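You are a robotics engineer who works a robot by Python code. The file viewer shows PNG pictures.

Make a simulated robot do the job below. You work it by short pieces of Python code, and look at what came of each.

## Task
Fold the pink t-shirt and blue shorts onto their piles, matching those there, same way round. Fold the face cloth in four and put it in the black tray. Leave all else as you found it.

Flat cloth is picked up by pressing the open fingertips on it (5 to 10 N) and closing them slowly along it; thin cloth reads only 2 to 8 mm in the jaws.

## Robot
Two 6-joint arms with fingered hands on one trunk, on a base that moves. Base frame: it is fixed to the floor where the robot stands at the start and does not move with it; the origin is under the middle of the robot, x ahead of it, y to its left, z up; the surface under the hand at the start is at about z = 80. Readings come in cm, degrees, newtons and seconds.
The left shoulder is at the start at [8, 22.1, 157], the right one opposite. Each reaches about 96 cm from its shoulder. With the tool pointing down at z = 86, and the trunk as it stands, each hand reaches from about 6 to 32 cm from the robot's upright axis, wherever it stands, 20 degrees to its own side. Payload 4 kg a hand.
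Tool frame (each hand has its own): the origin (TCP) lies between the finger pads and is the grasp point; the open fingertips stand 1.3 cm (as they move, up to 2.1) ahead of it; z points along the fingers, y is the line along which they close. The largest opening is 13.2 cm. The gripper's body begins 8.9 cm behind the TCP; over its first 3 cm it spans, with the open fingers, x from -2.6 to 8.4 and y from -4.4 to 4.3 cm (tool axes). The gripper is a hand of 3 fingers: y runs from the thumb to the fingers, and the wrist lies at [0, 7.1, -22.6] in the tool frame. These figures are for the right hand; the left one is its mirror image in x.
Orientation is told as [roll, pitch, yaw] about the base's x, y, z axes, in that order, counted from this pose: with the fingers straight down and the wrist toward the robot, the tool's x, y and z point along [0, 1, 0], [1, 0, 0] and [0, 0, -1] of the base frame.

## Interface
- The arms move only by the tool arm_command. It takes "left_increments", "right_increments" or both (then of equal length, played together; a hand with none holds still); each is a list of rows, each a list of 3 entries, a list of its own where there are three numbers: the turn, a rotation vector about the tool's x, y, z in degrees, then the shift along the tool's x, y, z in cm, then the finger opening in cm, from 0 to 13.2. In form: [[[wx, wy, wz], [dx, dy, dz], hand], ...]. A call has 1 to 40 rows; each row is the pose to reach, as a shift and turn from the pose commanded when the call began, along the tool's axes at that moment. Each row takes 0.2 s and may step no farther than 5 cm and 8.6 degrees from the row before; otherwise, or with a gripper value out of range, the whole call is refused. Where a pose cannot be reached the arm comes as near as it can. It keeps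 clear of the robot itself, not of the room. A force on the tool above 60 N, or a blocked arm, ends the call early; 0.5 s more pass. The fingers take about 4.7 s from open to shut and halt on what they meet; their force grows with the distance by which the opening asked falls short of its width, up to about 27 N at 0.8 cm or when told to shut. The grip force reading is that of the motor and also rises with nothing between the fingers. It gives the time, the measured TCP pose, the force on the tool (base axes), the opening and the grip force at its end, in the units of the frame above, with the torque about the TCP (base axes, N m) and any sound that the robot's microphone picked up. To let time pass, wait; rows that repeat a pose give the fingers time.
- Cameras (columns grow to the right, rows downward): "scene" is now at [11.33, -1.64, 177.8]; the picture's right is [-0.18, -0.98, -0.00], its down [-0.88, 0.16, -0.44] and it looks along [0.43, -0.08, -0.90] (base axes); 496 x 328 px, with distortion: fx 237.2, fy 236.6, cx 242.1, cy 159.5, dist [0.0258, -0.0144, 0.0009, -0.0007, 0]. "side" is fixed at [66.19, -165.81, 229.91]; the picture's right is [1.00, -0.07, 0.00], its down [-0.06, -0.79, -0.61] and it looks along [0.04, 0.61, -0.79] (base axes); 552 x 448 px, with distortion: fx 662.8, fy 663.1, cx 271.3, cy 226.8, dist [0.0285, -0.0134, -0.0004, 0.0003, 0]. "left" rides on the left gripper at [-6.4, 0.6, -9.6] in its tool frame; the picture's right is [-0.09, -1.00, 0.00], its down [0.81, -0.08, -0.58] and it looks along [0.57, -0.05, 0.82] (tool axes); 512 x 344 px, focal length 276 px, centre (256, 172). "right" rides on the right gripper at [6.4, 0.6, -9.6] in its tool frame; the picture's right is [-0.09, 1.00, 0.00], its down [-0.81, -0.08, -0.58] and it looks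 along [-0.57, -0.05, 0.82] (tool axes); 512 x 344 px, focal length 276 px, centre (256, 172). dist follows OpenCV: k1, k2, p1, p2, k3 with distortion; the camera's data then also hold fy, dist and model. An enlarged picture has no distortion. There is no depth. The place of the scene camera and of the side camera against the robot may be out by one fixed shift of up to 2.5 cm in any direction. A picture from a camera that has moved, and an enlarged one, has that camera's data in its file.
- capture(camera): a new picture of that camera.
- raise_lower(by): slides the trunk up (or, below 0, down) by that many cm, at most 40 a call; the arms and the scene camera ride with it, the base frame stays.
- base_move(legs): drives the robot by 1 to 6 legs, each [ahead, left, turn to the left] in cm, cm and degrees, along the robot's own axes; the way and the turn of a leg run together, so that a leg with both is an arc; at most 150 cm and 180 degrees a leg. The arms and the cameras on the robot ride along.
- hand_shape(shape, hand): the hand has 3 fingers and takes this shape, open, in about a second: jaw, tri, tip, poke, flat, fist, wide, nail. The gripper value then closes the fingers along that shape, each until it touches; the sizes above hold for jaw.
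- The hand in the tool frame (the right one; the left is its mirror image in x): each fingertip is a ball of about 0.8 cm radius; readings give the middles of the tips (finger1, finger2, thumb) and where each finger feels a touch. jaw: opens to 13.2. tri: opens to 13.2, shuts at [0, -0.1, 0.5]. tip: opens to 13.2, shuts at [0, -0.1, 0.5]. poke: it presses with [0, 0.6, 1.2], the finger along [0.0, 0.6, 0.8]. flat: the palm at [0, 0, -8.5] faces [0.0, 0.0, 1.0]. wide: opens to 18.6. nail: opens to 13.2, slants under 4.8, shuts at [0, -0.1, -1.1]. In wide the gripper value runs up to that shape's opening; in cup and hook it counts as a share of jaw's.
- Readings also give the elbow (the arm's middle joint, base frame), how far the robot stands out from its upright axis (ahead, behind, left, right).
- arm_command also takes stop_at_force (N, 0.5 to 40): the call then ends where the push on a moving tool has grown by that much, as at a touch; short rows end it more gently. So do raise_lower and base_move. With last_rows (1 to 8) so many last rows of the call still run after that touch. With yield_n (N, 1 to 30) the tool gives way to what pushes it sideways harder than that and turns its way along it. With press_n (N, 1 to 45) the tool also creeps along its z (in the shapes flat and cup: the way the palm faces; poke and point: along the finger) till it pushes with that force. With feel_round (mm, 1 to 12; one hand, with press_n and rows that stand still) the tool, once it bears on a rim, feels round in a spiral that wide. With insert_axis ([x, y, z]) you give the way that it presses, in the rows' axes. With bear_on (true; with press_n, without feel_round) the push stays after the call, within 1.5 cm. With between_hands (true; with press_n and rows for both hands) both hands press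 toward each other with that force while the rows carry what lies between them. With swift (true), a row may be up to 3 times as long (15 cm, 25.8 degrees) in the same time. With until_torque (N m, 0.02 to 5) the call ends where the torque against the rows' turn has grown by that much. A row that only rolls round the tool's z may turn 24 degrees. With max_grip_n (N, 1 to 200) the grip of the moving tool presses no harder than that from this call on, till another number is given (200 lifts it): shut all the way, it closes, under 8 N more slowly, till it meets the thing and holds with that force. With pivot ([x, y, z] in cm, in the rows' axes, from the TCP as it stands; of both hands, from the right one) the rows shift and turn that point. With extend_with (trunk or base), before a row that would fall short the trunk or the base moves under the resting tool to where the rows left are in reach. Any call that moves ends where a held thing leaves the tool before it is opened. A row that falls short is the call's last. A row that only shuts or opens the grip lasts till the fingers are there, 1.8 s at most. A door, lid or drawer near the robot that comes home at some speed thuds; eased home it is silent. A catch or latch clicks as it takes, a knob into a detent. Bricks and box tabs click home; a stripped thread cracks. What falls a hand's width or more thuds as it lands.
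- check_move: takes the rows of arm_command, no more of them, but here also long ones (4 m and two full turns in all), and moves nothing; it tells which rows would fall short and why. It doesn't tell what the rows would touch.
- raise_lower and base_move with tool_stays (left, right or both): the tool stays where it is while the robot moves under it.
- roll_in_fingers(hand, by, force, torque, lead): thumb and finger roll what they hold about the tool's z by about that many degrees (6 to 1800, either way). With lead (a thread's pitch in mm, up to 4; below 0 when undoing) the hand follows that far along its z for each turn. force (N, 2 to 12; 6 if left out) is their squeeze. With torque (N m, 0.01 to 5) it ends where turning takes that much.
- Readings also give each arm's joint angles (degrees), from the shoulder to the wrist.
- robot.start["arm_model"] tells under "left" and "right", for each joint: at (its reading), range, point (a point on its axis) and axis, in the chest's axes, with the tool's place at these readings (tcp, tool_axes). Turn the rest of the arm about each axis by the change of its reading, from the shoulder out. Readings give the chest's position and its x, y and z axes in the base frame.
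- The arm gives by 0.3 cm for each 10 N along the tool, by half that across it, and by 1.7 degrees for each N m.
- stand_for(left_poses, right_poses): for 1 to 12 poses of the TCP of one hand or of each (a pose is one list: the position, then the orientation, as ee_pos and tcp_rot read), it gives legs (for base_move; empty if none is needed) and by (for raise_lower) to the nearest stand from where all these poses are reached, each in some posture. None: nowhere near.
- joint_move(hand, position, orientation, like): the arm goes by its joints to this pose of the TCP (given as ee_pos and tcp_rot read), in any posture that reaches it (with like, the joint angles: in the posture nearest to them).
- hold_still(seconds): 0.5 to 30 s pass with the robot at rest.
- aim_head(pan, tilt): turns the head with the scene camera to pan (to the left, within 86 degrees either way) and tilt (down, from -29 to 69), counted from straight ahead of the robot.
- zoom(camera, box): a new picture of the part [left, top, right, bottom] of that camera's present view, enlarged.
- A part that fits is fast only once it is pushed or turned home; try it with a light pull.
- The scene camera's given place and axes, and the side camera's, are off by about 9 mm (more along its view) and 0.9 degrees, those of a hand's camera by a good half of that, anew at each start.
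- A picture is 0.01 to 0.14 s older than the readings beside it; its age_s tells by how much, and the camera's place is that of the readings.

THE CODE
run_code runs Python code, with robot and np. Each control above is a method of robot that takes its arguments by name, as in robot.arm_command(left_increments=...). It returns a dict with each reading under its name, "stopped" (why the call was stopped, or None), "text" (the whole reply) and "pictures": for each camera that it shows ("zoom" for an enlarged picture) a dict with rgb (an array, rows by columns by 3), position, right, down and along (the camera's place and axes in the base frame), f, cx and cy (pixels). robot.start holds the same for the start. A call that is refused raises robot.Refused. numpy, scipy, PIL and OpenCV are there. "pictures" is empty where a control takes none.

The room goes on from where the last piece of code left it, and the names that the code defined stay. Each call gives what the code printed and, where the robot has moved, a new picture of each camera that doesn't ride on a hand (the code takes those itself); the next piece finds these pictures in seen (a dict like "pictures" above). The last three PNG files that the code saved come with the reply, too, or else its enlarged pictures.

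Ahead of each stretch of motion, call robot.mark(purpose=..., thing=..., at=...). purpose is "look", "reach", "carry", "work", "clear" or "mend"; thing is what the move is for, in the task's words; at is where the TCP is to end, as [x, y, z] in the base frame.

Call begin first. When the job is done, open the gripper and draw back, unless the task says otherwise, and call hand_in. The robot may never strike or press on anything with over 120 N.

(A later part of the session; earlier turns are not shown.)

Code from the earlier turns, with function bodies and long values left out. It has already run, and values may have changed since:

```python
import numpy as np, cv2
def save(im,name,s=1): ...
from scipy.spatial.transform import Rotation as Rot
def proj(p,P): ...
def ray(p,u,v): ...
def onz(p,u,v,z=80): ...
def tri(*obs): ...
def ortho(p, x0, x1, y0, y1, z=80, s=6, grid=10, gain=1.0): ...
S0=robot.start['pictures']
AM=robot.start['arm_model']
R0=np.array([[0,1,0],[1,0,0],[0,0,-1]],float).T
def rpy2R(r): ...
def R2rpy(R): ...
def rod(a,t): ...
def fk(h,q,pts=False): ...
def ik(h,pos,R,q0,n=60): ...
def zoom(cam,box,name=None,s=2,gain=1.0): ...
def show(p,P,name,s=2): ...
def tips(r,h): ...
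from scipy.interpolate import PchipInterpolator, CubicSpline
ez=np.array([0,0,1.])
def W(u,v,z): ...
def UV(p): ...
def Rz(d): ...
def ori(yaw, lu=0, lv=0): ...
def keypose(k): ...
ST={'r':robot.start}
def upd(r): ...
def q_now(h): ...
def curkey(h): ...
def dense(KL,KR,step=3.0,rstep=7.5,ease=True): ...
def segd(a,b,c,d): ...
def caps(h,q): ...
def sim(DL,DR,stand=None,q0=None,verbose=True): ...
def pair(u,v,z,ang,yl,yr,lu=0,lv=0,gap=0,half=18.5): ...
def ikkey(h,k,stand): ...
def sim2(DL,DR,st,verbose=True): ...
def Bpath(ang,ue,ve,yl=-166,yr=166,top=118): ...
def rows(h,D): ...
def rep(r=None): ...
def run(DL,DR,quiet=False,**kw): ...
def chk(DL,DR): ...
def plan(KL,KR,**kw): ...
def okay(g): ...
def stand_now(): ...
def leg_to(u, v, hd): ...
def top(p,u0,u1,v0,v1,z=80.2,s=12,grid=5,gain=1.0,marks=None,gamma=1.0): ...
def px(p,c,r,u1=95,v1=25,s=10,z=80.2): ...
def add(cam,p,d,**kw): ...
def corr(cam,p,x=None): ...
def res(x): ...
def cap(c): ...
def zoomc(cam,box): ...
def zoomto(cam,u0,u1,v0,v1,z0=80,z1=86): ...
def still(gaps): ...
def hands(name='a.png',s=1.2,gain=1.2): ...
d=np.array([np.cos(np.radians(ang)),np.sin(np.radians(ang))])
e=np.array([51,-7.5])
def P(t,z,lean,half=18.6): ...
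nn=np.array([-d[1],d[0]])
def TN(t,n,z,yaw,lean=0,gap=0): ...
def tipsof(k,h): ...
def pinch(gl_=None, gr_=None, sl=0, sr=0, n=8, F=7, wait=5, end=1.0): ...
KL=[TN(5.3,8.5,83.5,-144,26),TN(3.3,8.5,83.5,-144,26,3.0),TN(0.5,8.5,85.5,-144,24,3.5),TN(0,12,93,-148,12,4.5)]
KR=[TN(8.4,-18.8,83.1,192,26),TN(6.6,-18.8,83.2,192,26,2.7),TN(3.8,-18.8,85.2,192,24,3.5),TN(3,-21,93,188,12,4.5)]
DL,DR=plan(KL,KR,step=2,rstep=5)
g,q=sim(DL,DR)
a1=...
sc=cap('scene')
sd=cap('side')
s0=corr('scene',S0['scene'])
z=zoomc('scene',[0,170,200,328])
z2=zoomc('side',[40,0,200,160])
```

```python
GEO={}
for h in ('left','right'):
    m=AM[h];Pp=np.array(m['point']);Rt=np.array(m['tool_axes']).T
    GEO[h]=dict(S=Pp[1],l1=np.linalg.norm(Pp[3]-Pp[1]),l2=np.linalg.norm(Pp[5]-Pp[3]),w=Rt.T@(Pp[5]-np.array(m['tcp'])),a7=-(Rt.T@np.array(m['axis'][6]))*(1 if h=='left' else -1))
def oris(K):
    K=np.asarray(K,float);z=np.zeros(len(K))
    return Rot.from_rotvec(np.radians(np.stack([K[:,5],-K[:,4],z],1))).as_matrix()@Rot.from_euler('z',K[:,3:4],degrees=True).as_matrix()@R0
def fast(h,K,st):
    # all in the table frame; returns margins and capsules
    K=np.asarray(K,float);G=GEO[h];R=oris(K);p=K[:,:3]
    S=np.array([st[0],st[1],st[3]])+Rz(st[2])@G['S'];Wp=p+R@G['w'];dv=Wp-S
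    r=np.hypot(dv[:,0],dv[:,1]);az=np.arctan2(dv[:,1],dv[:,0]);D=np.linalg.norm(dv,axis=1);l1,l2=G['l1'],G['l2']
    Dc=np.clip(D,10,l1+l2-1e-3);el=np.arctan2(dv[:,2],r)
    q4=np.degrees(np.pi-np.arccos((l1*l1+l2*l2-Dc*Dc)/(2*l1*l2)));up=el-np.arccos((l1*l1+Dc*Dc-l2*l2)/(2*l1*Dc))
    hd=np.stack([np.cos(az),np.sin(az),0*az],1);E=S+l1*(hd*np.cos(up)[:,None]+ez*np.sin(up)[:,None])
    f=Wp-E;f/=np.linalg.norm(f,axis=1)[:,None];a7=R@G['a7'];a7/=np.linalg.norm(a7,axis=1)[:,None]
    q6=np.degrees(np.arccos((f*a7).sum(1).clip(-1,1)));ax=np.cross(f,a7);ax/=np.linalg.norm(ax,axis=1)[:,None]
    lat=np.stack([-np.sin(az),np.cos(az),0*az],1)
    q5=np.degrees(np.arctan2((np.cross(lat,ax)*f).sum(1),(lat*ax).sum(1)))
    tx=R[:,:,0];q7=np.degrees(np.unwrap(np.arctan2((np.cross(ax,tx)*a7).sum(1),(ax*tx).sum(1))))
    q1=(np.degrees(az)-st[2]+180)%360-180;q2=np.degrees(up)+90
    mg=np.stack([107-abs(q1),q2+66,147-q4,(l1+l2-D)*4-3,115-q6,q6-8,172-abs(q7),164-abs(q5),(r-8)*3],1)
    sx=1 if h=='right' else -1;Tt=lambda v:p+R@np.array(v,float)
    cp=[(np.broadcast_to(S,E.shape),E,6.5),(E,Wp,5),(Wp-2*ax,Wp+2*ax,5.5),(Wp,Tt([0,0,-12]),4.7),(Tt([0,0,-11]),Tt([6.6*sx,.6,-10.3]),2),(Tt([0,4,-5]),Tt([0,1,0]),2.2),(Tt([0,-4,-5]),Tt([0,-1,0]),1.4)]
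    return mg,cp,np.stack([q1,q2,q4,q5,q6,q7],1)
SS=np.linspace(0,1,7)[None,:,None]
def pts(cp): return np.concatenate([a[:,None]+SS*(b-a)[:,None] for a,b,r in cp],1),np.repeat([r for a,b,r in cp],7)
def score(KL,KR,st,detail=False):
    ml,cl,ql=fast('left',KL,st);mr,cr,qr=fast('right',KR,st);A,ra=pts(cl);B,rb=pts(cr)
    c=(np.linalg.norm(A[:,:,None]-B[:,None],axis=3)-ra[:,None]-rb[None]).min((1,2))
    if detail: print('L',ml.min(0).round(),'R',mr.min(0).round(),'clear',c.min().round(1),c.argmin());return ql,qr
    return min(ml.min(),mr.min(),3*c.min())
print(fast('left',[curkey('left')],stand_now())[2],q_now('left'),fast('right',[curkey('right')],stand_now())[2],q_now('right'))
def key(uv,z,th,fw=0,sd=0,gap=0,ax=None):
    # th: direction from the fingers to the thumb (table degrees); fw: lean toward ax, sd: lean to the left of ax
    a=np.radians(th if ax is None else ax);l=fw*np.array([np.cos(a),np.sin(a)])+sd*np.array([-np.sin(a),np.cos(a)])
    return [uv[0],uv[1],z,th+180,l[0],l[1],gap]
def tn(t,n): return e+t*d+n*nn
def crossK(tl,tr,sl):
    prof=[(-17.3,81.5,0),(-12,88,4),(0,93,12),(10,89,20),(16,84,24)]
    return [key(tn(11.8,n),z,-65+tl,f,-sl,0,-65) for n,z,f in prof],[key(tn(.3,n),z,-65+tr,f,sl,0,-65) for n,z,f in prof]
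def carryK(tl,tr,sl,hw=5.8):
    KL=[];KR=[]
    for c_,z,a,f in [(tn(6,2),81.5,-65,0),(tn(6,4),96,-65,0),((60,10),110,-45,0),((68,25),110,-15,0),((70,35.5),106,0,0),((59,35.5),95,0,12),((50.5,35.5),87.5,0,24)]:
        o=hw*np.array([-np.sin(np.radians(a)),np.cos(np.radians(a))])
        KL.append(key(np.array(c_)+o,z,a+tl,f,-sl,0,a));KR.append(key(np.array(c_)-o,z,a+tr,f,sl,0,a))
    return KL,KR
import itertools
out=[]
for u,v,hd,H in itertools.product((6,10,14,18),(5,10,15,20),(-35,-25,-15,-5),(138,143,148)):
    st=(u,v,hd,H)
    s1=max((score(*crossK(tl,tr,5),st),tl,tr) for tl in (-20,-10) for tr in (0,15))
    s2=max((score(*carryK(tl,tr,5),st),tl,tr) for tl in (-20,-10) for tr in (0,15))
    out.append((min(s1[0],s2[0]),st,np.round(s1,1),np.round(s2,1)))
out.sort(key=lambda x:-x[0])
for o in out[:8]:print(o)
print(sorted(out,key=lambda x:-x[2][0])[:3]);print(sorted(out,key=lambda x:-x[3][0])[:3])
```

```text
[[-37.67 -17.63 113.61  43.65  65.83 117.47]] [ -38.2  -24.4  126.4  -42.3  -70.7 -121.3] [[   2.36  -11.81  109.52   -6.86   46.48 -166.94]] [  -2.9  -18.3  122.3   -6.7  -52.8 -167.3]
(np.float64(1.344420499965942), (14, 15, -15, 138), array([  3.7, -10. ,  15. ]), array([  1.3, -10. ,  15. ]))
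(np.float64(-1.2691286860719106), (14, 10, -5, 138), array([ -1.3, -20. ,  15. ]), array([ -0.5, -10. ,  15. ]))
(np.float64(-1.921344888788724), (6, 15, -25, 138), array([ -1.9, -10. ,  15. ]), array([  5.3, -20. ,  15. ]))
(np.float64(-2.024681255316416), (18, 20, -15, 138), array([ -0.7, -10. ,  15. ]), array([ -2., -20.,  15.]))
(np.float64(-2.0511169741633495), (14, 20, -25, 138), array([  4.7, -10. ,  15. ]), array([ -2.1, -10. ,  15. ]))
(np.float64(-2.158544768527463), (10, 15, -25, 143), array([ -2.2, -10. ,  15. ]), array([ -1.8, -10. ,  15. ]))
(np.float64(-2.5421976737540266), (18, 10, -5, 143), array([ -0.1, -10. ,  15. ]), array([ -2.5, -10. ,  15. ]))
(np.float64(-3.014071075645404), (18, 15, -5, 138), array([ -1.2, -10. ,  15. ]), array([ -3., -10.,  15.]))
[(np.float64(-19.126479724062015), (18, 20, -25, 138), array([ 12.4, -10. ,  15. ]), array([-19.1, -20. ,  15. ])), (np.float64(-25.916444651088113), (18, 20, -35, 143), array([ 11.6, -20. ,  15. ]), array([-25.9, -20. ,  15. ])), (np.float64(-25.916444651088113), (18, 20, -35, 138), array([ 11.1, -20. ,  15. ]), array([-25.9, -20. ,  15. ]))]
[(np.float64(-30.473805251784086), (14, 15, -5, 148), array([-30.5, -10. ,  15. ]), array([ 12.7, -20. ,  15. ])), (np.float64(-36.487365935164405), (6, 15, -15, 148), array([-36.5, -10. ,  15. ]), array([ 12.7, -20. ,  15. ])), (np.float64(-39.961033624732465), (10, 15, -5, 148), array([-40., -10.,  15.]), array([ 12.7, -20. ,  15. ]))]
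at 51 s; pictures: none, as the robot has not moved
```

```python
def fast(h,K,st):
    K=np.asarray(K,float);G=GEO[h];R=oris(K);p=K[:,:3]
    S=np.array([st[0],st[1],st[3]])+Rz(st[2])@G['S'];Wp=p+R@G['w'];dv=Wp-S
    r=np.hypot(dv[:,0],dv[:,1]);az=np.arctan2(dv[:,1],dv[:,0]);D=np.linalg.norm(dv,axis=1);l1,l2=G['l1'],G['l2']
    Dc=np.clip(D,10,l1+l2-1e-3);el=np.arctan2(dv[:,2],r)
    g4=np.pi-np.arccos((l1*l1+l2*l2-Dc*Dc)/(2*l1*l2));q4=np.degrees(g4)+12.3;up=el-np.arccos((l1*l1+Dc*Dc-l2*l2)/(2*l1*Dc))
    hd=np.stack([np.cos(az),np.sin(az),0*az],1);E=S+l1*(hd*np.cos(up)[:,None]+ez*np.sin(up)[:,None])
    fa=up+g4+np.radians(6.2);f=hd*np.cos(fa)[:,None]+ez*np.sin(fa)[:,None];a7=R@G['a7'];a7/=np.linalg.norm(a7,axis=1)[:,None]
    q6=np.degrees(np.arccos((f*a7).sum(1).clip(-1,1)));ax=np.cross(f,a7);ax/=np.linalg.norm(ax,axis=1)[:,None]
    lat=np.stack([-np.sin(az),np.cos(az),0*az],1)
    q5=np.degrees(np.arctan2((np.cross(lat,ax)*f).sum(1),(lat*ax).sum(1)))
    tx=R[:,:,0];q7=np.degrees(np.unwrap(np.arctan2((np.cross(ax,tx)*a7).sum(1),(ax*tx).sum(1))))
    q1=(np.degrees(az)-st[2]+180)%360-180;q2=np.degrees(up)+84
    mg=np.stack([107-abs(q1),q2+66,147-q4,(l1+l2-D)*4-3,115-q6,q6-8,172-abs(q7),164-abs(q5),(r-8)*3],1)
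    sx=1 if h=='right' else -1;Tt=lambda v:p+R@np.array(v,float)
    cp=[(np.broadcast_to(S,E.shape),E,6.5),(E,Wp,5),(Wp-2*ax,Wp+2*ax,5.5),(Wp,Tt([0,0,-12]),4.7),(Tt([0,0,-11]),Tt([6.6*sx,.6,-10.3]),2),(Tt([0,4,-5]),Tt([0,1,0]),2.2),(Tt([0,-4,-5]),Tt([0,-1,0]),1.4)]
    return mg,cp,np.stack([q1,q2,q4,q5,q6,q7],1)
print(fast('left',[curkey('left')],stand_now())[2],q_now('left'),fast('right',[curkey('right')],stand_now())[2],q_now('right'))
out=[]
for u,v,hd in itertools.product((8,11,14,17),(10,14,18,22),(-35,-28,-21,-14,-7)):
    s1=max((score(*crossK(tl,tr,5),(u,v,hd,H)),tl,tr,H) for tl in (-18,-10) for tr in (12,) for H in (132,136,140,144))
    s2=max((score(*carryK(tl,tr,5),(u,v,hd,H)),tl,tr,H) for tl in (-18,-10) for tr in (12,) for H in (140,144,148,152))
    out.append((min(s1[0],s2[0]),(u,v,hd),np.round(s1,1),np.round(s2,1)))
out.sort(key=lambda x:-x[0])
for o in out[:8]:print(o)
o=out[0];print(score(*crossK(*o[2][1:3],5),(*o[1],o[2][3]),True));print(score(*carryK(*o[3][1:3],5),(*o[1],o[3][3]),True))
```

```text
[[-37.67 -23.63 125.91  41.96  70.38 122.01]] [ -38.2  -24.4  126.4  -42.3  -70.7 -121.3] [[   2.36  -17.81  121.82   -6.26   52.64 -167.87]] [  -2.9  -18.3  122.3   -6.7  -52.8 -167.3]
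(np.float64(6.384779391211005), (14, 18, -21), array([  6.4, -18. ,  12. , 132. ]), array([  6.5, -18. ,  12. , 152. ]))
(np.float64(6.294964442769537), (11, 22, -28), array([  6.9, -10. ,  12. , 132. ]), array([  6.3, -18. ,  12. , 152. ]))
(np.float64(5.052551377042496), (11, 18, -21), array([  5.1, -18. ,  12. , 132. ]), array([ 11.4, -18. ,  12. , 152. ]))
(np.float64(3.602854216799841), (14, 18, -14), array([  3.6, -10. ,  12. , 132. ]), array([ 10.1, -18. ,  12. , 152. ]))
(np.float64(2.297050682285114), (8, 22, -35), array([  4.8, -18. ,  12. , 132. ]), array([  2.3, -10. ,  12. , 148. ]))
(np.float64(2.13332237692919), (14, 14, -14), array([  2.1, -10. ,  12. , 136. ]), array([  6.9, -18. ,  12. , 152. ]))
(np.float64(2.1235139497712225), (17, 18, -14), array([  2.1, -10. ,  12. , 136. ]), array([  4., -18.,  12., 152.]))
(np.float64(1.4415906727908734), (8, 18, -28), array([  1.4, -18. ,  12. , 136. ]), array([  6.1, -10. ,  12. , 148. ]))
L [ 79.  46.  20.  13.  31.  53.  25. 108.  50.] R [37. 59. 15. 85.  7. 66. 28. 96. 69.] clear 2.1 4
(array([[ -27.61,   41.05,   51.01,  -29.2 ,   60.92, -140.1 ],
       [ -25.64,   29.68,   80.7 ,  -28.4 ,   74.38, -146.18],
       [ -19.17,   11.96,  114.42,  -33.72,   83.76, -147.2 ],
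       [  -9.09,   -8.24,  127.26,  -44.8 ,   76.51, -133.32],
       [   0.57,  -20.17,  126.76,  -55.6 ,   72.57, -115.84]]), array([[   2.61,    6.54,  104.21,  -19.42,   74.03, -144.45],
       [  10.33,    3.4 ,  118.63,  -26.06,   84.28, -142.52],
       [  33.52,   -2.54,  132.33,  -45.83,   96.42, -133.18],
       [  57.3 ,   -7.29,  126.25,  -63.26,  102.73, -115.32],
       [  69.71,   -6.76,  115.19,  -68.37,  108.07, -102.28]]))
L [30. 28. 22. 25. 21. 43. 15. 94.  9.] R [ 31.  55.  27.  31.  20.  36.  15. 100.  69.] clear 2.2 6
(array([[ -20.46,   11.95,   63.28,  -38.86,   50.88, -121.61],
       [ -19.37,    5.69,   95.92,  -31.14,   73.28, -137.62],
       [  -2.27,    4.  ,  122.67,  -28.24,   93.84, -152.36],
       [  21.4 ,    2.4 ,  124.6 ,  -24.69,   91.87, -157.05],
       [  36.24,    0.09,  119.77,  -24.67,   85.33, -154.19],
       [  47.28,  -26.9 ,  120.87,  -41.55,   58.62, -125.31],
       [  76.73,  -37.91,  108.55,  -69.89,   65.95,  -76.14]]), array([[  28.96,   -8.  ,   86.46,  -39.41,   58.72, -102.11],
       [  32.5 ,  -10.99,  113.7 ,  -34.96,   80.28, -114.64],
       [  41.86,    6.34,  119.79,  -29.6 ,   94.96, -135.32],
       [  47.69,   24.7 ,   93.26,  -15.87,   79.54, -151.08],
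       [  53.17,   35.3 ,   68.7 ,  -10.63,   63.93, -156.84],
       [  63.46,   12.94,   81.72,  -29.93,   49.41, -138.39],
       [  76.29,    2.23,   77.76,  -63.54,   43.81, -102.59]]))
at 51 s; pictures: none, as the robot has not moved
```

```python
def bythumb(uvz,th,fw,gap):
    k=key((0,0),0,th,fw,0,gap);k[3]-=360;R=oris([k])[0];o=R@np.array([0,-(gap/2+.87),.44]);k[:3]=np.array(uvz)-o;return k
KL=[bythumb((57.5,7.4,87),33,-10,5.5),bythumb((56.6,6.8,82.6),33,-16,5.5),bythumb((54,5.1,82.4),33,-16,5.5),bythumb((50,2.6,82.6),33,-16,5.5),bythumb((45.5,-.3,83.4),33,-14,5.5),bythumb((44,-.8,91),33,0,5.5)]
DL,DR=plan(KL,None,step=2,rstep=6);g,q=sim(DL,DR)
if okay(g):
    robot.mark(purpose='work',thing='pink t-shirt sleeve',at=W(*KL[-2][:3]).tolist())
    run(DL,None,quiet=False)
    a1,b1=hands('b.png')
    z=zoomto('scene',35,85,-35,25,80,82);save(top(z,35,85,-35,25,z=80.7,s=14,gain=1.3,marks=[TN(t,n,0,0)[:2] for t in (-2.5,14.5) for n in range(-22,24,4)]),'a.png')
    z=zoomc('right',[250,240,390,344]);save(np.clip(z['rgb']*1.5,0,255),'c.png',2)
```

```text
n 20 L err 0.0@8 mg 22 jump 6 | R err 0.0@0 mg 99 jump 0 | clear 12.3@17 [ -48.  -21.  125.  -36.  -86. -117.] [  -3.  -18.  122.   -7.  -53. -167.]
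t 55.3 stopped: None
  left [  41.    -2.7   91.5 -146.8    0.1   -0.1] gap 5.44 grip 0.2 F [0.3, -0.1, 0.5] q [ -48.  -22.  125.  -36.  -86. -117.]
  right [ 62.5 -25.3  93.1 188.2  10.8   5.1] gap 4.45 grip 0.0 F [0.9, 1.4, 0.0] q [  -3.  -18.  122.   -7.  -53. -167.]
at 55 s; pictures: scene, side, b.png, a.png, c.png
```

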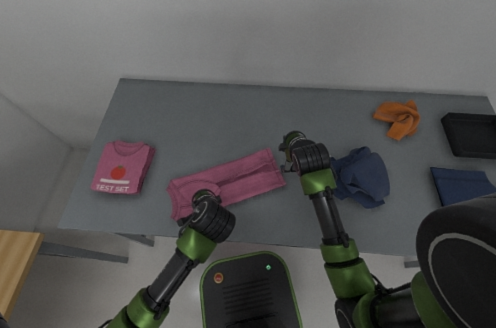

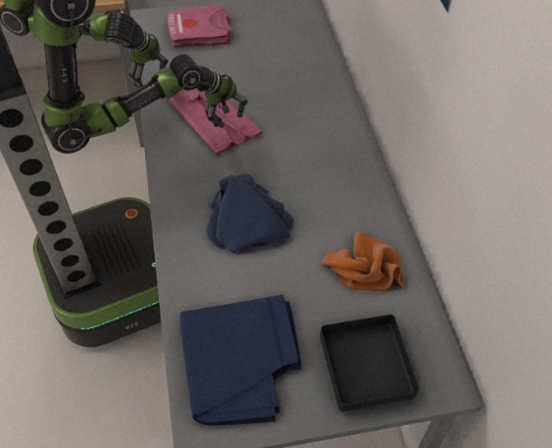

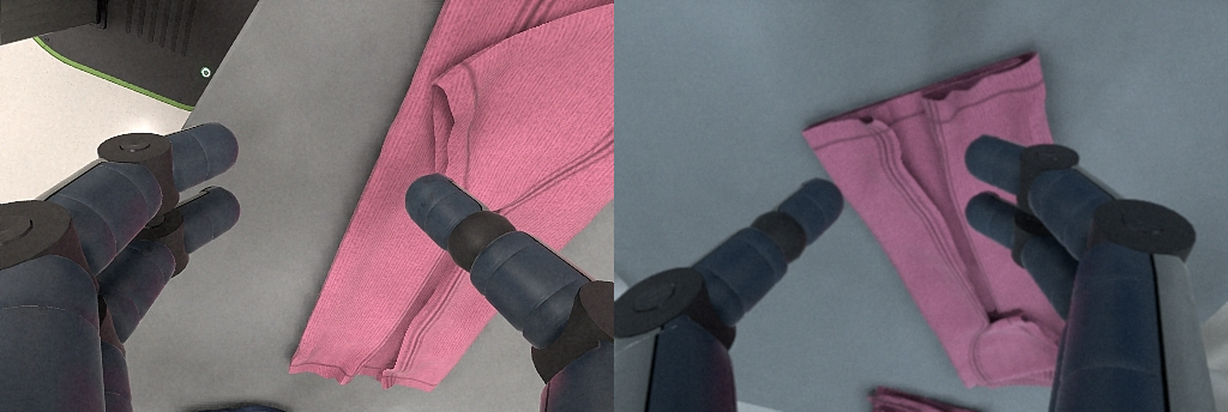

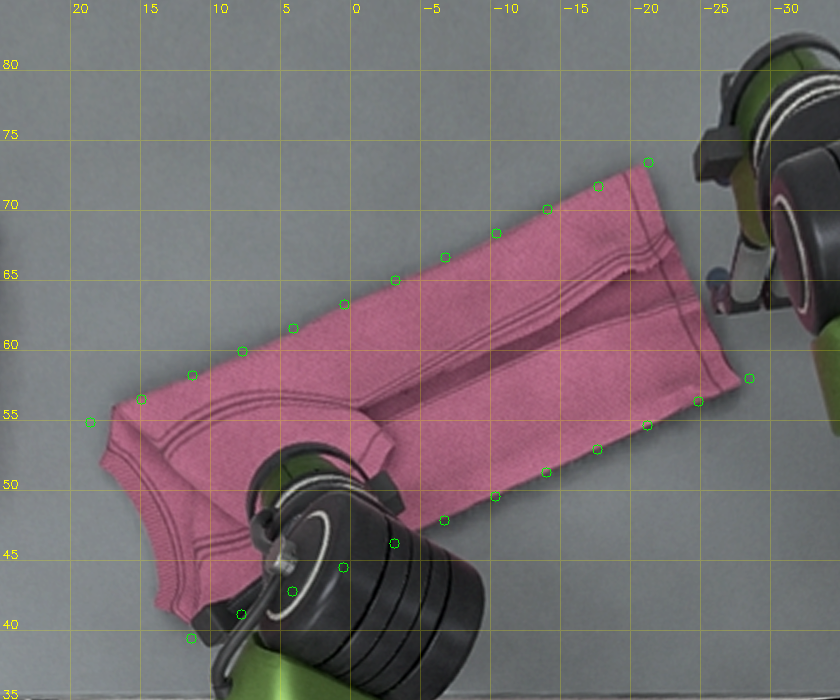

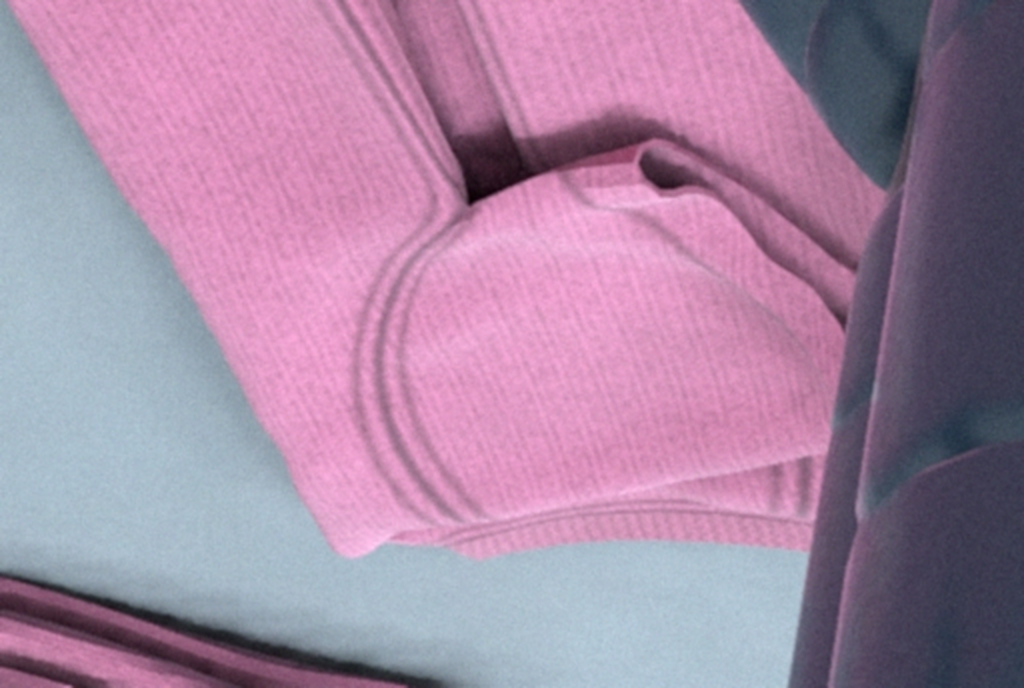

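```python
_keypose=keypose
def keypose(k):
    if isinstance(k,dict): return k['p'],k['R']
    return _keypose(k)
class PK(dict):
    def __getitem__(s,i): return dict.__getitem__(s,'g' if i==6 else i)
def chest(): return np.array(ST['r']['chest position']),np.array(ST['r']['chest axes']).T
def jpath(goals,gaps,lift=0,step=4.0,rstep=8.0):
    # goals: {hand: list of joint vectors}; smooth joint path turned into poses
    C,Rc=chest();n=6
    while True:
        v=np.ones(n);v[0]=v[-1]=.4;v[1]=v[-2]=.8;s=np.cumsum(v)/v.sum();out={};ok=True
        for h,G in goals.items():
            Q=np.vstack([q_now(h)]+list(G));dd=np.r_[0,np.cumsum(np.abs(np.diff(Q,axis=0)).max(1)+1e-3)]
            Qs=PchipInterpolator(dd/dd[-1],Q,axis=0)(np.r_[0,np.minimum(s,1)]);g0=ST.get(h+'_gap',13.2);D=[]
            for si,q in zip(np.r_[0,s],Qs):
                p,R=fk(h,q);D.append(PK(p=C+Rc@p,R=Rc@R,g=g0+(gaps[h]-g0)*si))
            for a,b in zip(D,D[1:]):
                if np.linalg.norm(a['p']-b['p'])>step or np.degrees(Rot.from_matrix(a['R'].T@b['R']).magnitude())>rstep: ok=False
            out[h]=D[1:]
        if ok: return out.get('left'),out.get('right')
        n+=1
def qfor(h,k,st):
    q,e_,mg=ikkey(h,k,st);assert e_<.1,(h,e_);return q
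def lowest(D): return min(keypose(k)[0][2] for k in D)
S1=(13.5,18,-20,133)
hl=key(tn(11.6,-12),91,-65-16,0,-5,4.5,-65);hr=key(tn(.5,-12),91,-65+12,0,5,4.5,-65)
print(score([hl],[hr],S1,True))
ql,qr=qfor('left',hl,S1),qfor('right',hr,S1);print(ql,qr)
DL,DR=jpath({'left':[ql],'right':[qr]},{'left':4.5,'right':4.5})
g,q=sim(DL,DR);print(lowest(DL),lowest(DR),len(DL));print(chk(DL,DR));print(np.array([UV(k['p']) for k in DL[::4]]))
```

```text
L [ 80. 100.  69.  43.  37.  70.  22. 139. 148.] R [ 99.  73.  28. 113.  25.  82.  27. 142.  91.] clear 3.8 0
(array([[ -27.08,   33.98,   77.78,  -25.49,   78.42, -150.21]]), array([[   7.64,    6.9 ,  119.07,  -22.24,   90.14, -144.88]]))
[-27.09  34.03  77.58  25.49 -78.53 150.28] [  -7.69    6.95  118.89  -22.19  -90.29 -144.84]
n 40 L err 0.0@39 mg 22 jump 7 | R err 0.0@2 mg 5 jump 1 | clear -0.8@26 [-27.  34.  78.  25. -79. 150.] [  -8.    7.  119.  -22.  -90. -145.]
91.30228302996812 93.29771792419717 40
left hand would fall short: row 25, 26, 27, 28, 29, 30, 31, 32, 33, 34, 35, 36, 37, 38, 39, 40 (row 25: joint 6 at its end (1 is at the shoulder); short by 0.4 cm and 126.0 degrees; another posture of the arm reaches the last pose; with extend_with the robot looks for a place from which the rows are in reach)
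left fingertips at the last pose, as now bent (base frame): [[73.8, -1.0, 103.1], [72.3, -2.8, 103.3], [78.5, -6.4, 103.4]]
right fingertips at the last pose, as now bent (base frame): [[68.1, -14.8, 103.2], [68.6, -12.4, 103.4], [74.3, -14.9, 103.6]]
[[ 41.2  -3.5  91.4]
 [ 46.8  -9.5  91.7]
 [ 53.8 -13.6  93.7]
 [ 60.8 -15.   96.6]
 [ 67.  -13.8  99.1]
 [ 71.7 -11.2 100.5]
 [ 74.5  -8.5 100.8]
 [ 75.5  -7.1 100.4]
 [ 75.3  -7.6 100.5]
 [ 74.8 -10.2 102.1]]
at 55 s; pictures: scene, side
```

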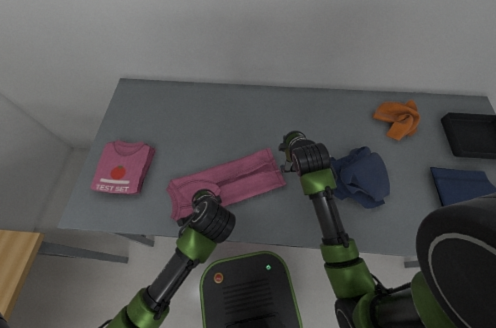

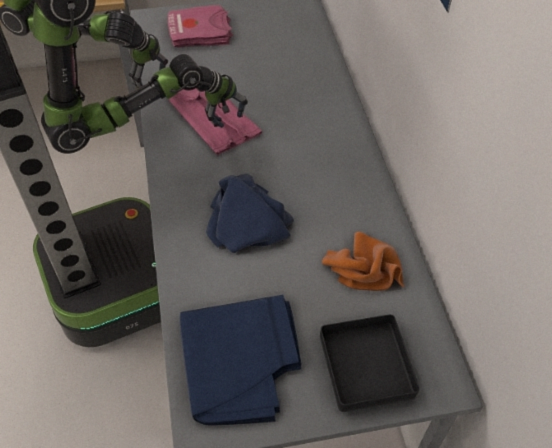

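```python
def rows(h,D):
    r=ST['r'];p0=np.array(r[h+'_ee_pos']);Rc=rpy2R(r[h+'_tcp_rot']);out=[];prev=np.zeros(3)
    for k in D:
        p,R=keypose(k);w=np.degrees(Rot.from_matrix(Rc.T@R).as_rotvec());a=np.linalg.norm(w)
        if a>1:
            w2=w*(a-360)/a
            if np.linalg.norm(w2-prev)<np.linalg.norm(w-prev): w=w2
        prev=w
        out.append([w.round(3).tolist(),(Rc.T@(p-p0)).round(3).tolist(),float(np.clip(round(k[6],2),0,13.2))])
    return out
via=(q_now('left')*.35+ql*.65);via[0]=-18
DL,DR=jpath({'left':[via,ql],'right':[qr]},{'left':4.5,'right':4.5},rstep=8.3)
g,q=sim(DL,DR);print(lowest(DL),lowest(DR),len(DL));t=chk(DL,DR);print(t)
if okay(g) and 'short' not in t:
    robot.mark(purpose='reach',thing='pink t-shirt hem',at=W(*tn(11.6,-17),82).tolist())
    r=run(DL,DR)
    if not r['stopped']:
        lg=leg_to(*S1[:3]);print(lg)
        r=upd(robot.base_move(legs=[lg]));print(r['stopped'],stand_now())
        if not r['stopped']:
            r=upd(robot.raise_lower(by=S1[3]-stand_now()[3]));rep();print(stand_now())
            a1,b1=hands('b.png')
```

```text
n 44 L err 0.0@43 mg 22 jump 6 | R err 0.0@2 mg 5 jump 1 | clear 3.6@43 [-27.  34.  78.  25. -79. 150.] [  -8.    7.  119.  -22.  -90. -145.]
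91.29474343698303 93.2910334693338 44
every row is in reach
left fingertips at the last pose, as now bent (base frame): [[74.9, 7.5, 101.4], [73.0, 6.0, 101.0], [78.5, 1.3, 100.9]]
right fingertips at the last pose, as now bent (base frame): [[67.8, -15.3, 102.2], [68.2, -12.9, 102.4], [74.0, -15.1, 102.5]]
t 65.4 stopped: None
  left [ 74.8 -12.2 103.9 134.3  -2.8  -4.3] gap 4.54 grip 0.1 F [0.0, -0.2, -0.1] q [-27.  33.  79.  25. -79. 151.]
  right [ 69.3 -21.8 103.9 162.3   2.6   4.5] gap 4.45 grip 0.1 F [-0.4, 0.9, -0.1] q [  -8.    6.  120.  -22.  -90. -145.]
[-1.178022301522373, 35.65093106502473, -35.3]
None [ 13.81  18.63 -20.4  145.96]
t 70.1 stopped: None
  left [ 66.5 -13.9  91.1  98.5  -4.7  -1.8] gap 4.54 grip 0.0 F [0.5, 0.0, 0.8] q [-27.  33.  80.  25. -80. 151.]
  right [ 56.4 -18.4  91.  126.5   4.8   2.2] gap 4.45 grip 0.1 F [0.4, 1.1, 0.9] q [  -8.    6.  120.  -22.  -91. -145.]
[ 13.81  18.65 -20.4  132.97]
at 70 s; pictures: scene, side, b.png
```

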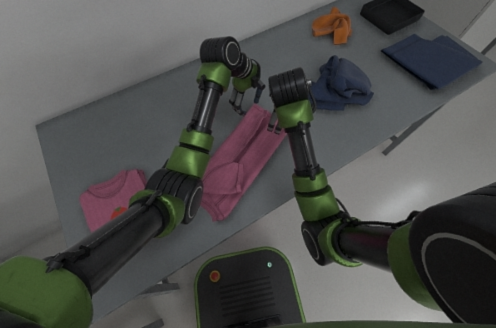

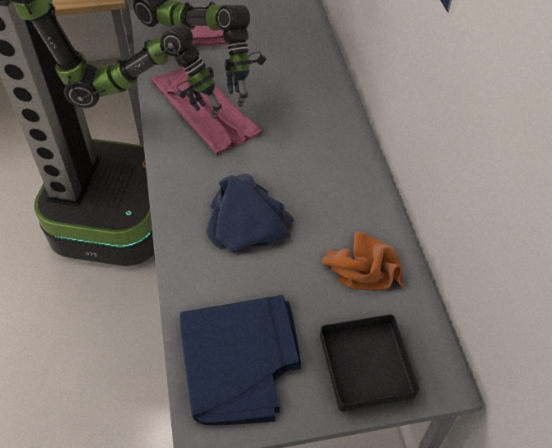

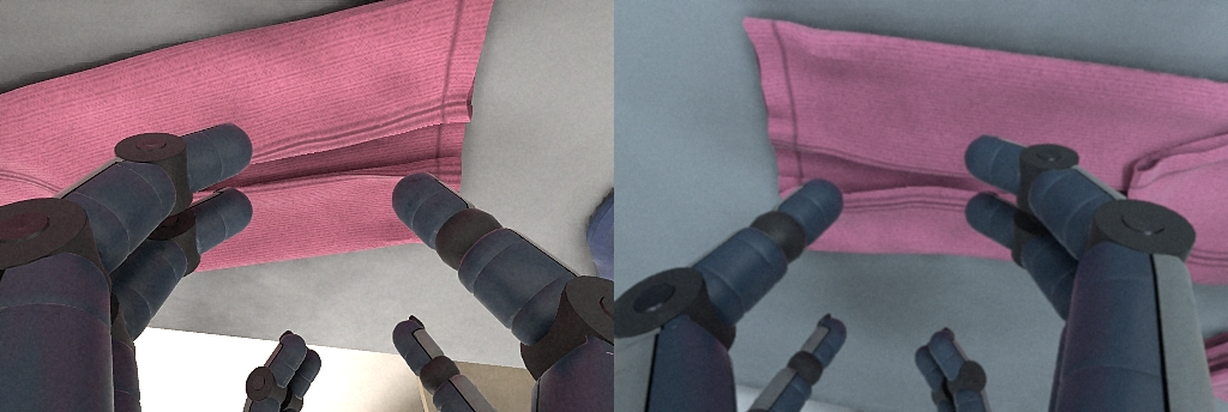

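```python
def fix(k,h):
    k=list(k);c_=curkey(h)[3];k[3]+=360*np.round((c_-k[3])/360);return k
kl=fix(key(tn(11.6,-16.9),82.6,-65-13,0,-4,4.5,-65),'left');kr=fix(key(tn(.6,-16.9),82.6,-65+10,0,4,4.5,-65),'right')
mk=np.vstack([tipsof(kl,'left'),tipsof(kr,'right')]);print(mk)
z=zoomto('side',50,80,-32,-5,80,82)
save(np.hstack([top(p_,52,78,-31,-9,z=80.9,s=18,marks=mk,gain=1.2) for p_ in (a1,b1,z)]),'a.png')
z=zoomto('scene',35,85,-35,25,80,82);save(top(z,35,85,-35,25,z=80.7,s=14,gain=1.3,marks=[TN(t,n,0,0)[:2] for t in (-2.5,14.5) for n in range(-22,24,4)]),'c.png')
DL,DR=plan([kl],[kr]);g,q=sim(DL,DR);print(chk(DL,DR))
```

```text
[[ 66.8 -15.1  82.1]
 [ 69.1 -14.6  82. ]
 [ 69.3 -21.   82.2]
 [ 55.9 -20.7  82. ]
 [ 57.9 -19.3  82.1]
 [ 60.5 -25.1  82.2]]
n 6 L err 0.0@3 mg 22 jump 6 | R err 0.0@5 mg 26 jump 4 | clear 2.3@5 [-29.  40.  54.  24. -60. 147.] [  -3.    7.  104.  -22.  -76. -142.]
every row is in reach
left fingertips at the last pose, as now bent (base frame): [[70.3, -7.1, 81.9], [68.0, -7.8, 82.1], [71.2, -13.4, 82.2]]
right fingertips at the last pose, as now bent (base frame): [[57.9, -14.6, 82.0], [59.7, -13.0, 82.1], [62.8, -18.4, 82.2]]
at 70 s; pictures: scene, side, a.png, c.png
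```

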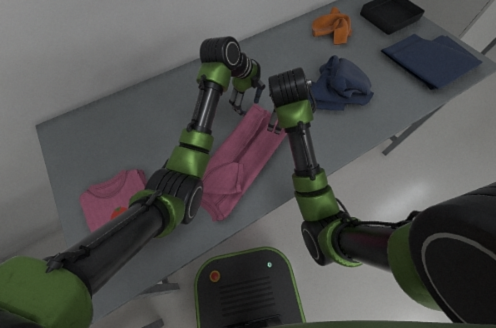

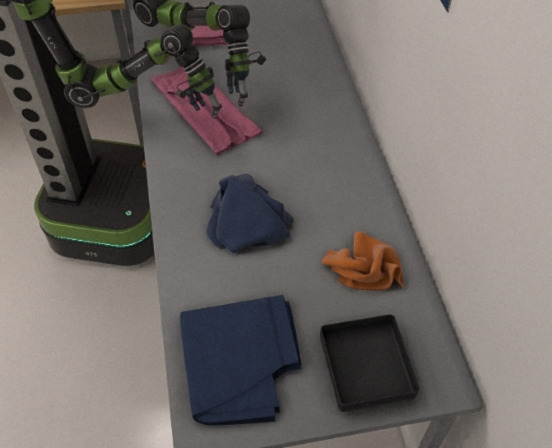

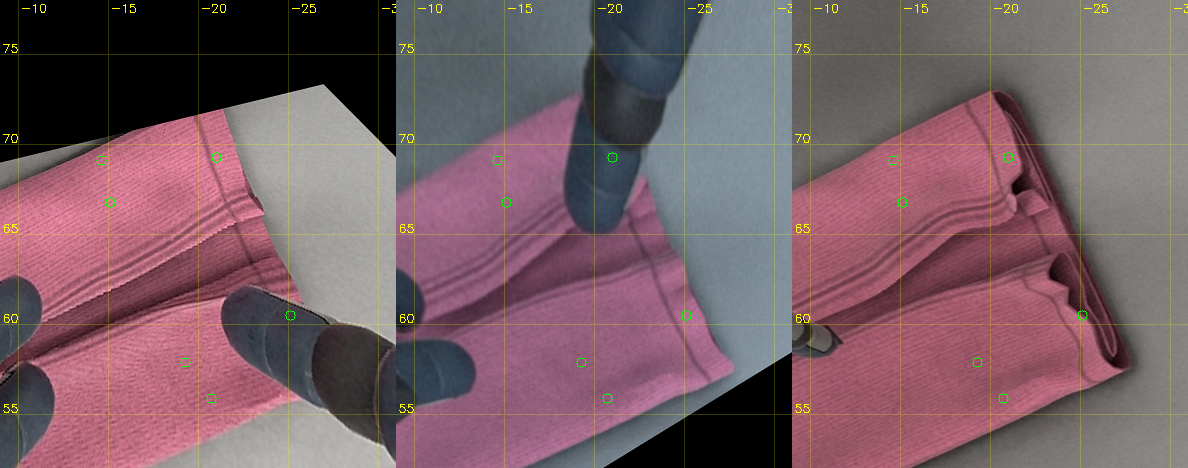

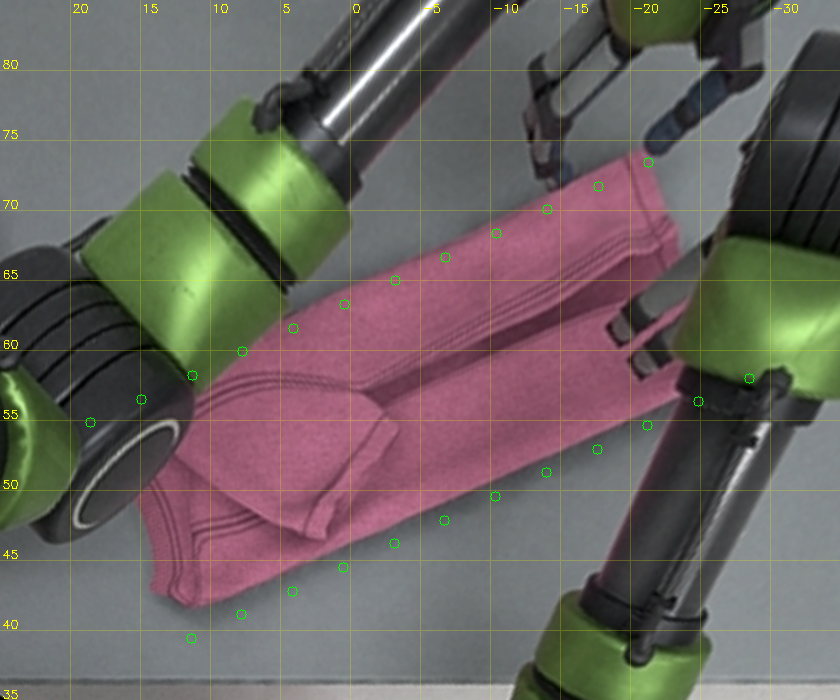

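```python
run(DL,DR,quiet=True);pinch(4.5,4.5,1,1,n=10,F=8,wait=6,end=0.3)
def LR(n,z,f,gap=0): return fix(key(tn(11.5,n),z,-65-13,f,-4,gap,-65),'left'),fix(key(tn(.7,n),z,-65+10,f,4,gap,-65),'right')
prof=[(-13.5,85.5,2),(-9.5,90,6)]
DL,DR=plan([LR(*p_)[0] for p_ in prof],[LR(*p_)[1] for p_ in prof],step=2);g,q=sim(DL,DR)
if okay(g):
    robot.mark(purpose='work',thing='pink t-shirt',at=W(*tn(11.5,16),84).tolist())
    run(DL,DR);a1,b1=hands('b.png')
    z=zoomto('side',50,78,-30,-5,80,94);save(np.clip(z['rgb']*1.3,0,255),'c.png',2)
```

```text
t 75.6 stopped: None
  left [ 68.1 -16.   81.5 101.7  -3.5  -2.2] gap 1.38 grip 26.8 F [0.3, -3.0, 7.2] q [-28.  35.  61.  25. -62. 146.]
  right [ 57.7 -20.9  81.5 125.1   3.8   1.4] gap 1.34 grip 27.1 F [2.7, -1.2, 8.2] q [  -6.    4.  106.  -23.  -76. -140.]
n 8 L err 0.0@7 mg 20 jump 5 | R err 0.0@7 mg 26 jump 3 | clear 1.8@4 [-26.  25.  90.  25. -75. 152.] [ -15.    3.  121.  -32.  -88. -139.]
t 77.7 stopped: None
  left [ 65.4 -11.1  89.6 102.1  -1.1  -6.8] gap 1.34 grip 27.1 F [-1.1, -1.4, 0.3] q [-26.  24.  91.  24. -75. 152.]
  right [ 55.6 -15.7  89.6 124.9   6.   -3.2] gap 1.28 grip 27.2 F [1.0, 0.5, 0.2] q [ -15.    2.  122.  -32.  -88. -138.]
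at 78 s; pictures: scene, side, b.png, c.png
```

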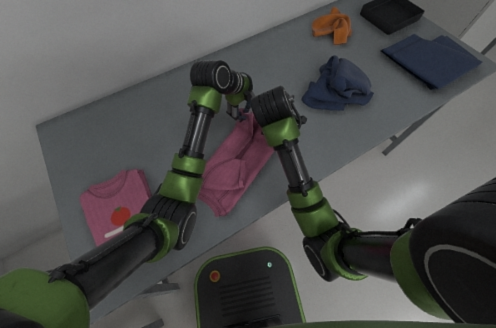

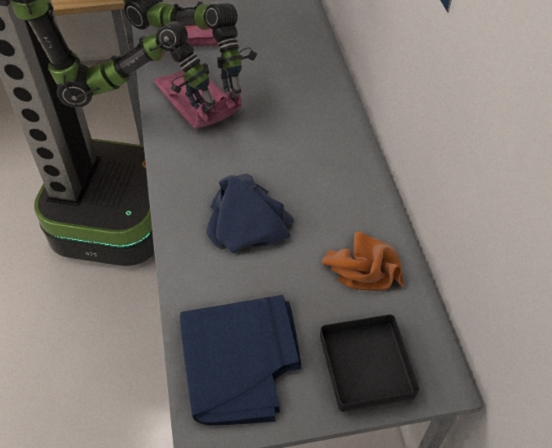

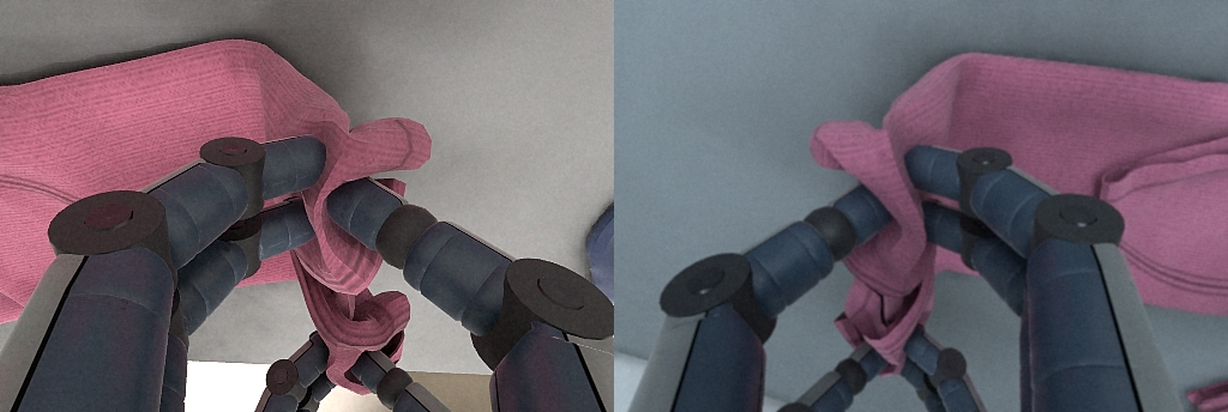

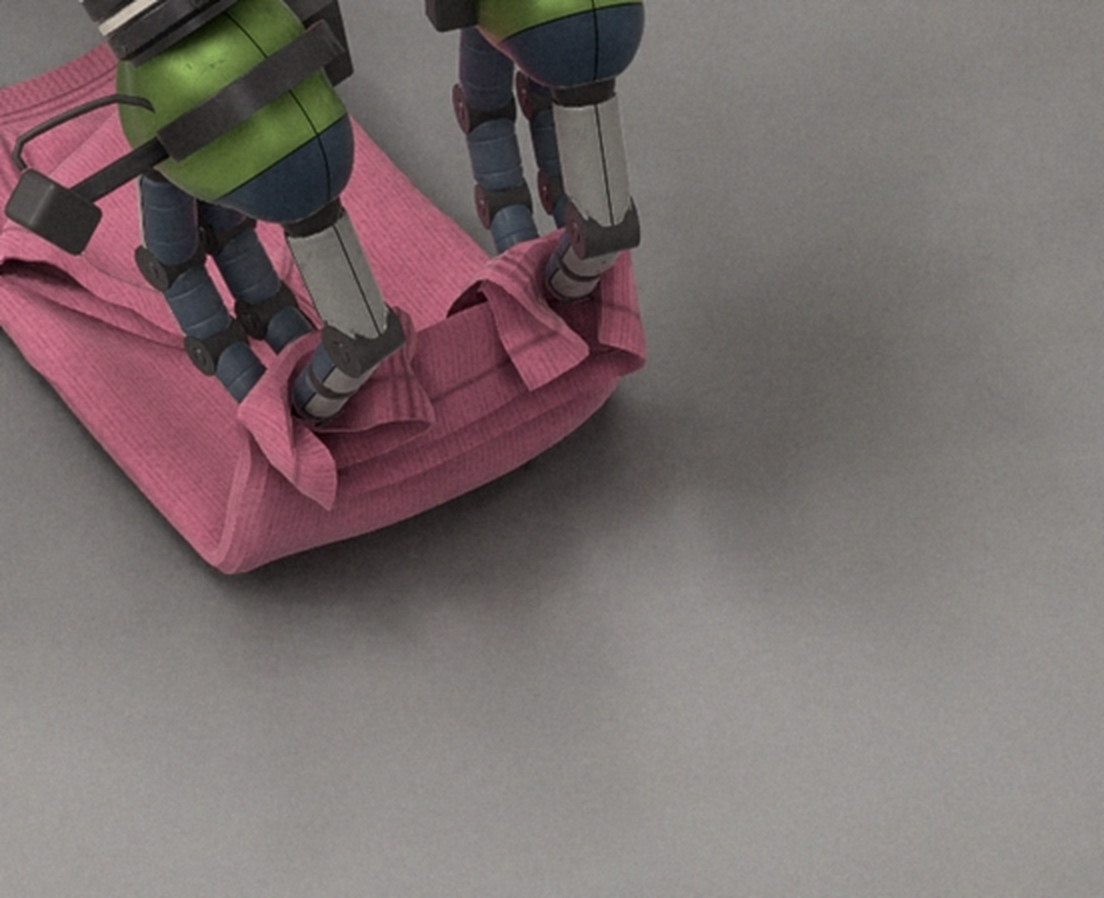

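```python
prof=[(-3,93,10),(3,92.5,14),(9,89,18),(13.5,84.6,20)]
DL,DR=plan([LR(*p_)[0] for p_ in prof],[LR(*p_)[1] for p_ in prof],step=2);g,q=sim(DL,DR);t=chk(DL,DR);print(t[:200])
if okay(g) and 'short' not in t:
    run(DL,DR);a1,b1=hands('b.png')
    z=zoomto('side',38,68,-15,20,80,88);save(np.clip(z['rgb']*1.3,0,255),'c.png',2)
    mk=[tn(t,1.4) for t in range(-2,16,2)]+[tn(t,23) for t in range(-2,16,2)]
    save(np.hstack([top(p_,36,68,-14,22,z=81,s=16,marks=mk,gain=1.2) for p_ in (z,zoomto('scene',36,68,-14,22))]),'a.png')
```

```text
n 16 L err 0.0@15 mg 19 jump 5 | R err 0.0@15 mg 10 jump 4 | clear 1.7@15 [ -7. -16. 125.  45. -68. 128.] [ -63.   -7.  117.  -63. -105. -104.]
every row is in reach
left fingertips at the last pose, as now bent (base frame): [[55.2, 16.4, 84.2], [52.9, 15.7, 84.2], [54.6, 14.6, 84.9]]
right fingertips at the last pose, as now bent (base fram
t 82.0 stopped: None
  left [ 55.7   9.5  84.7 102.3   4.6 -19.6] gap 1.28 grip 26.8 F [-0.6, -0.3, 0.6] q [ -8. -17. 126.  45. -68. 129.]
  right [ 45.9   5.   84.5 125.2  12.  -16.9] gap 1.28 grip 27.1 F [1.0, -0.6, 0.5] q [ -63.   -7.  117.  -64. -106. -104.]
at 82 s; pictures: scene, side, b.png, c.png, a.png
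```

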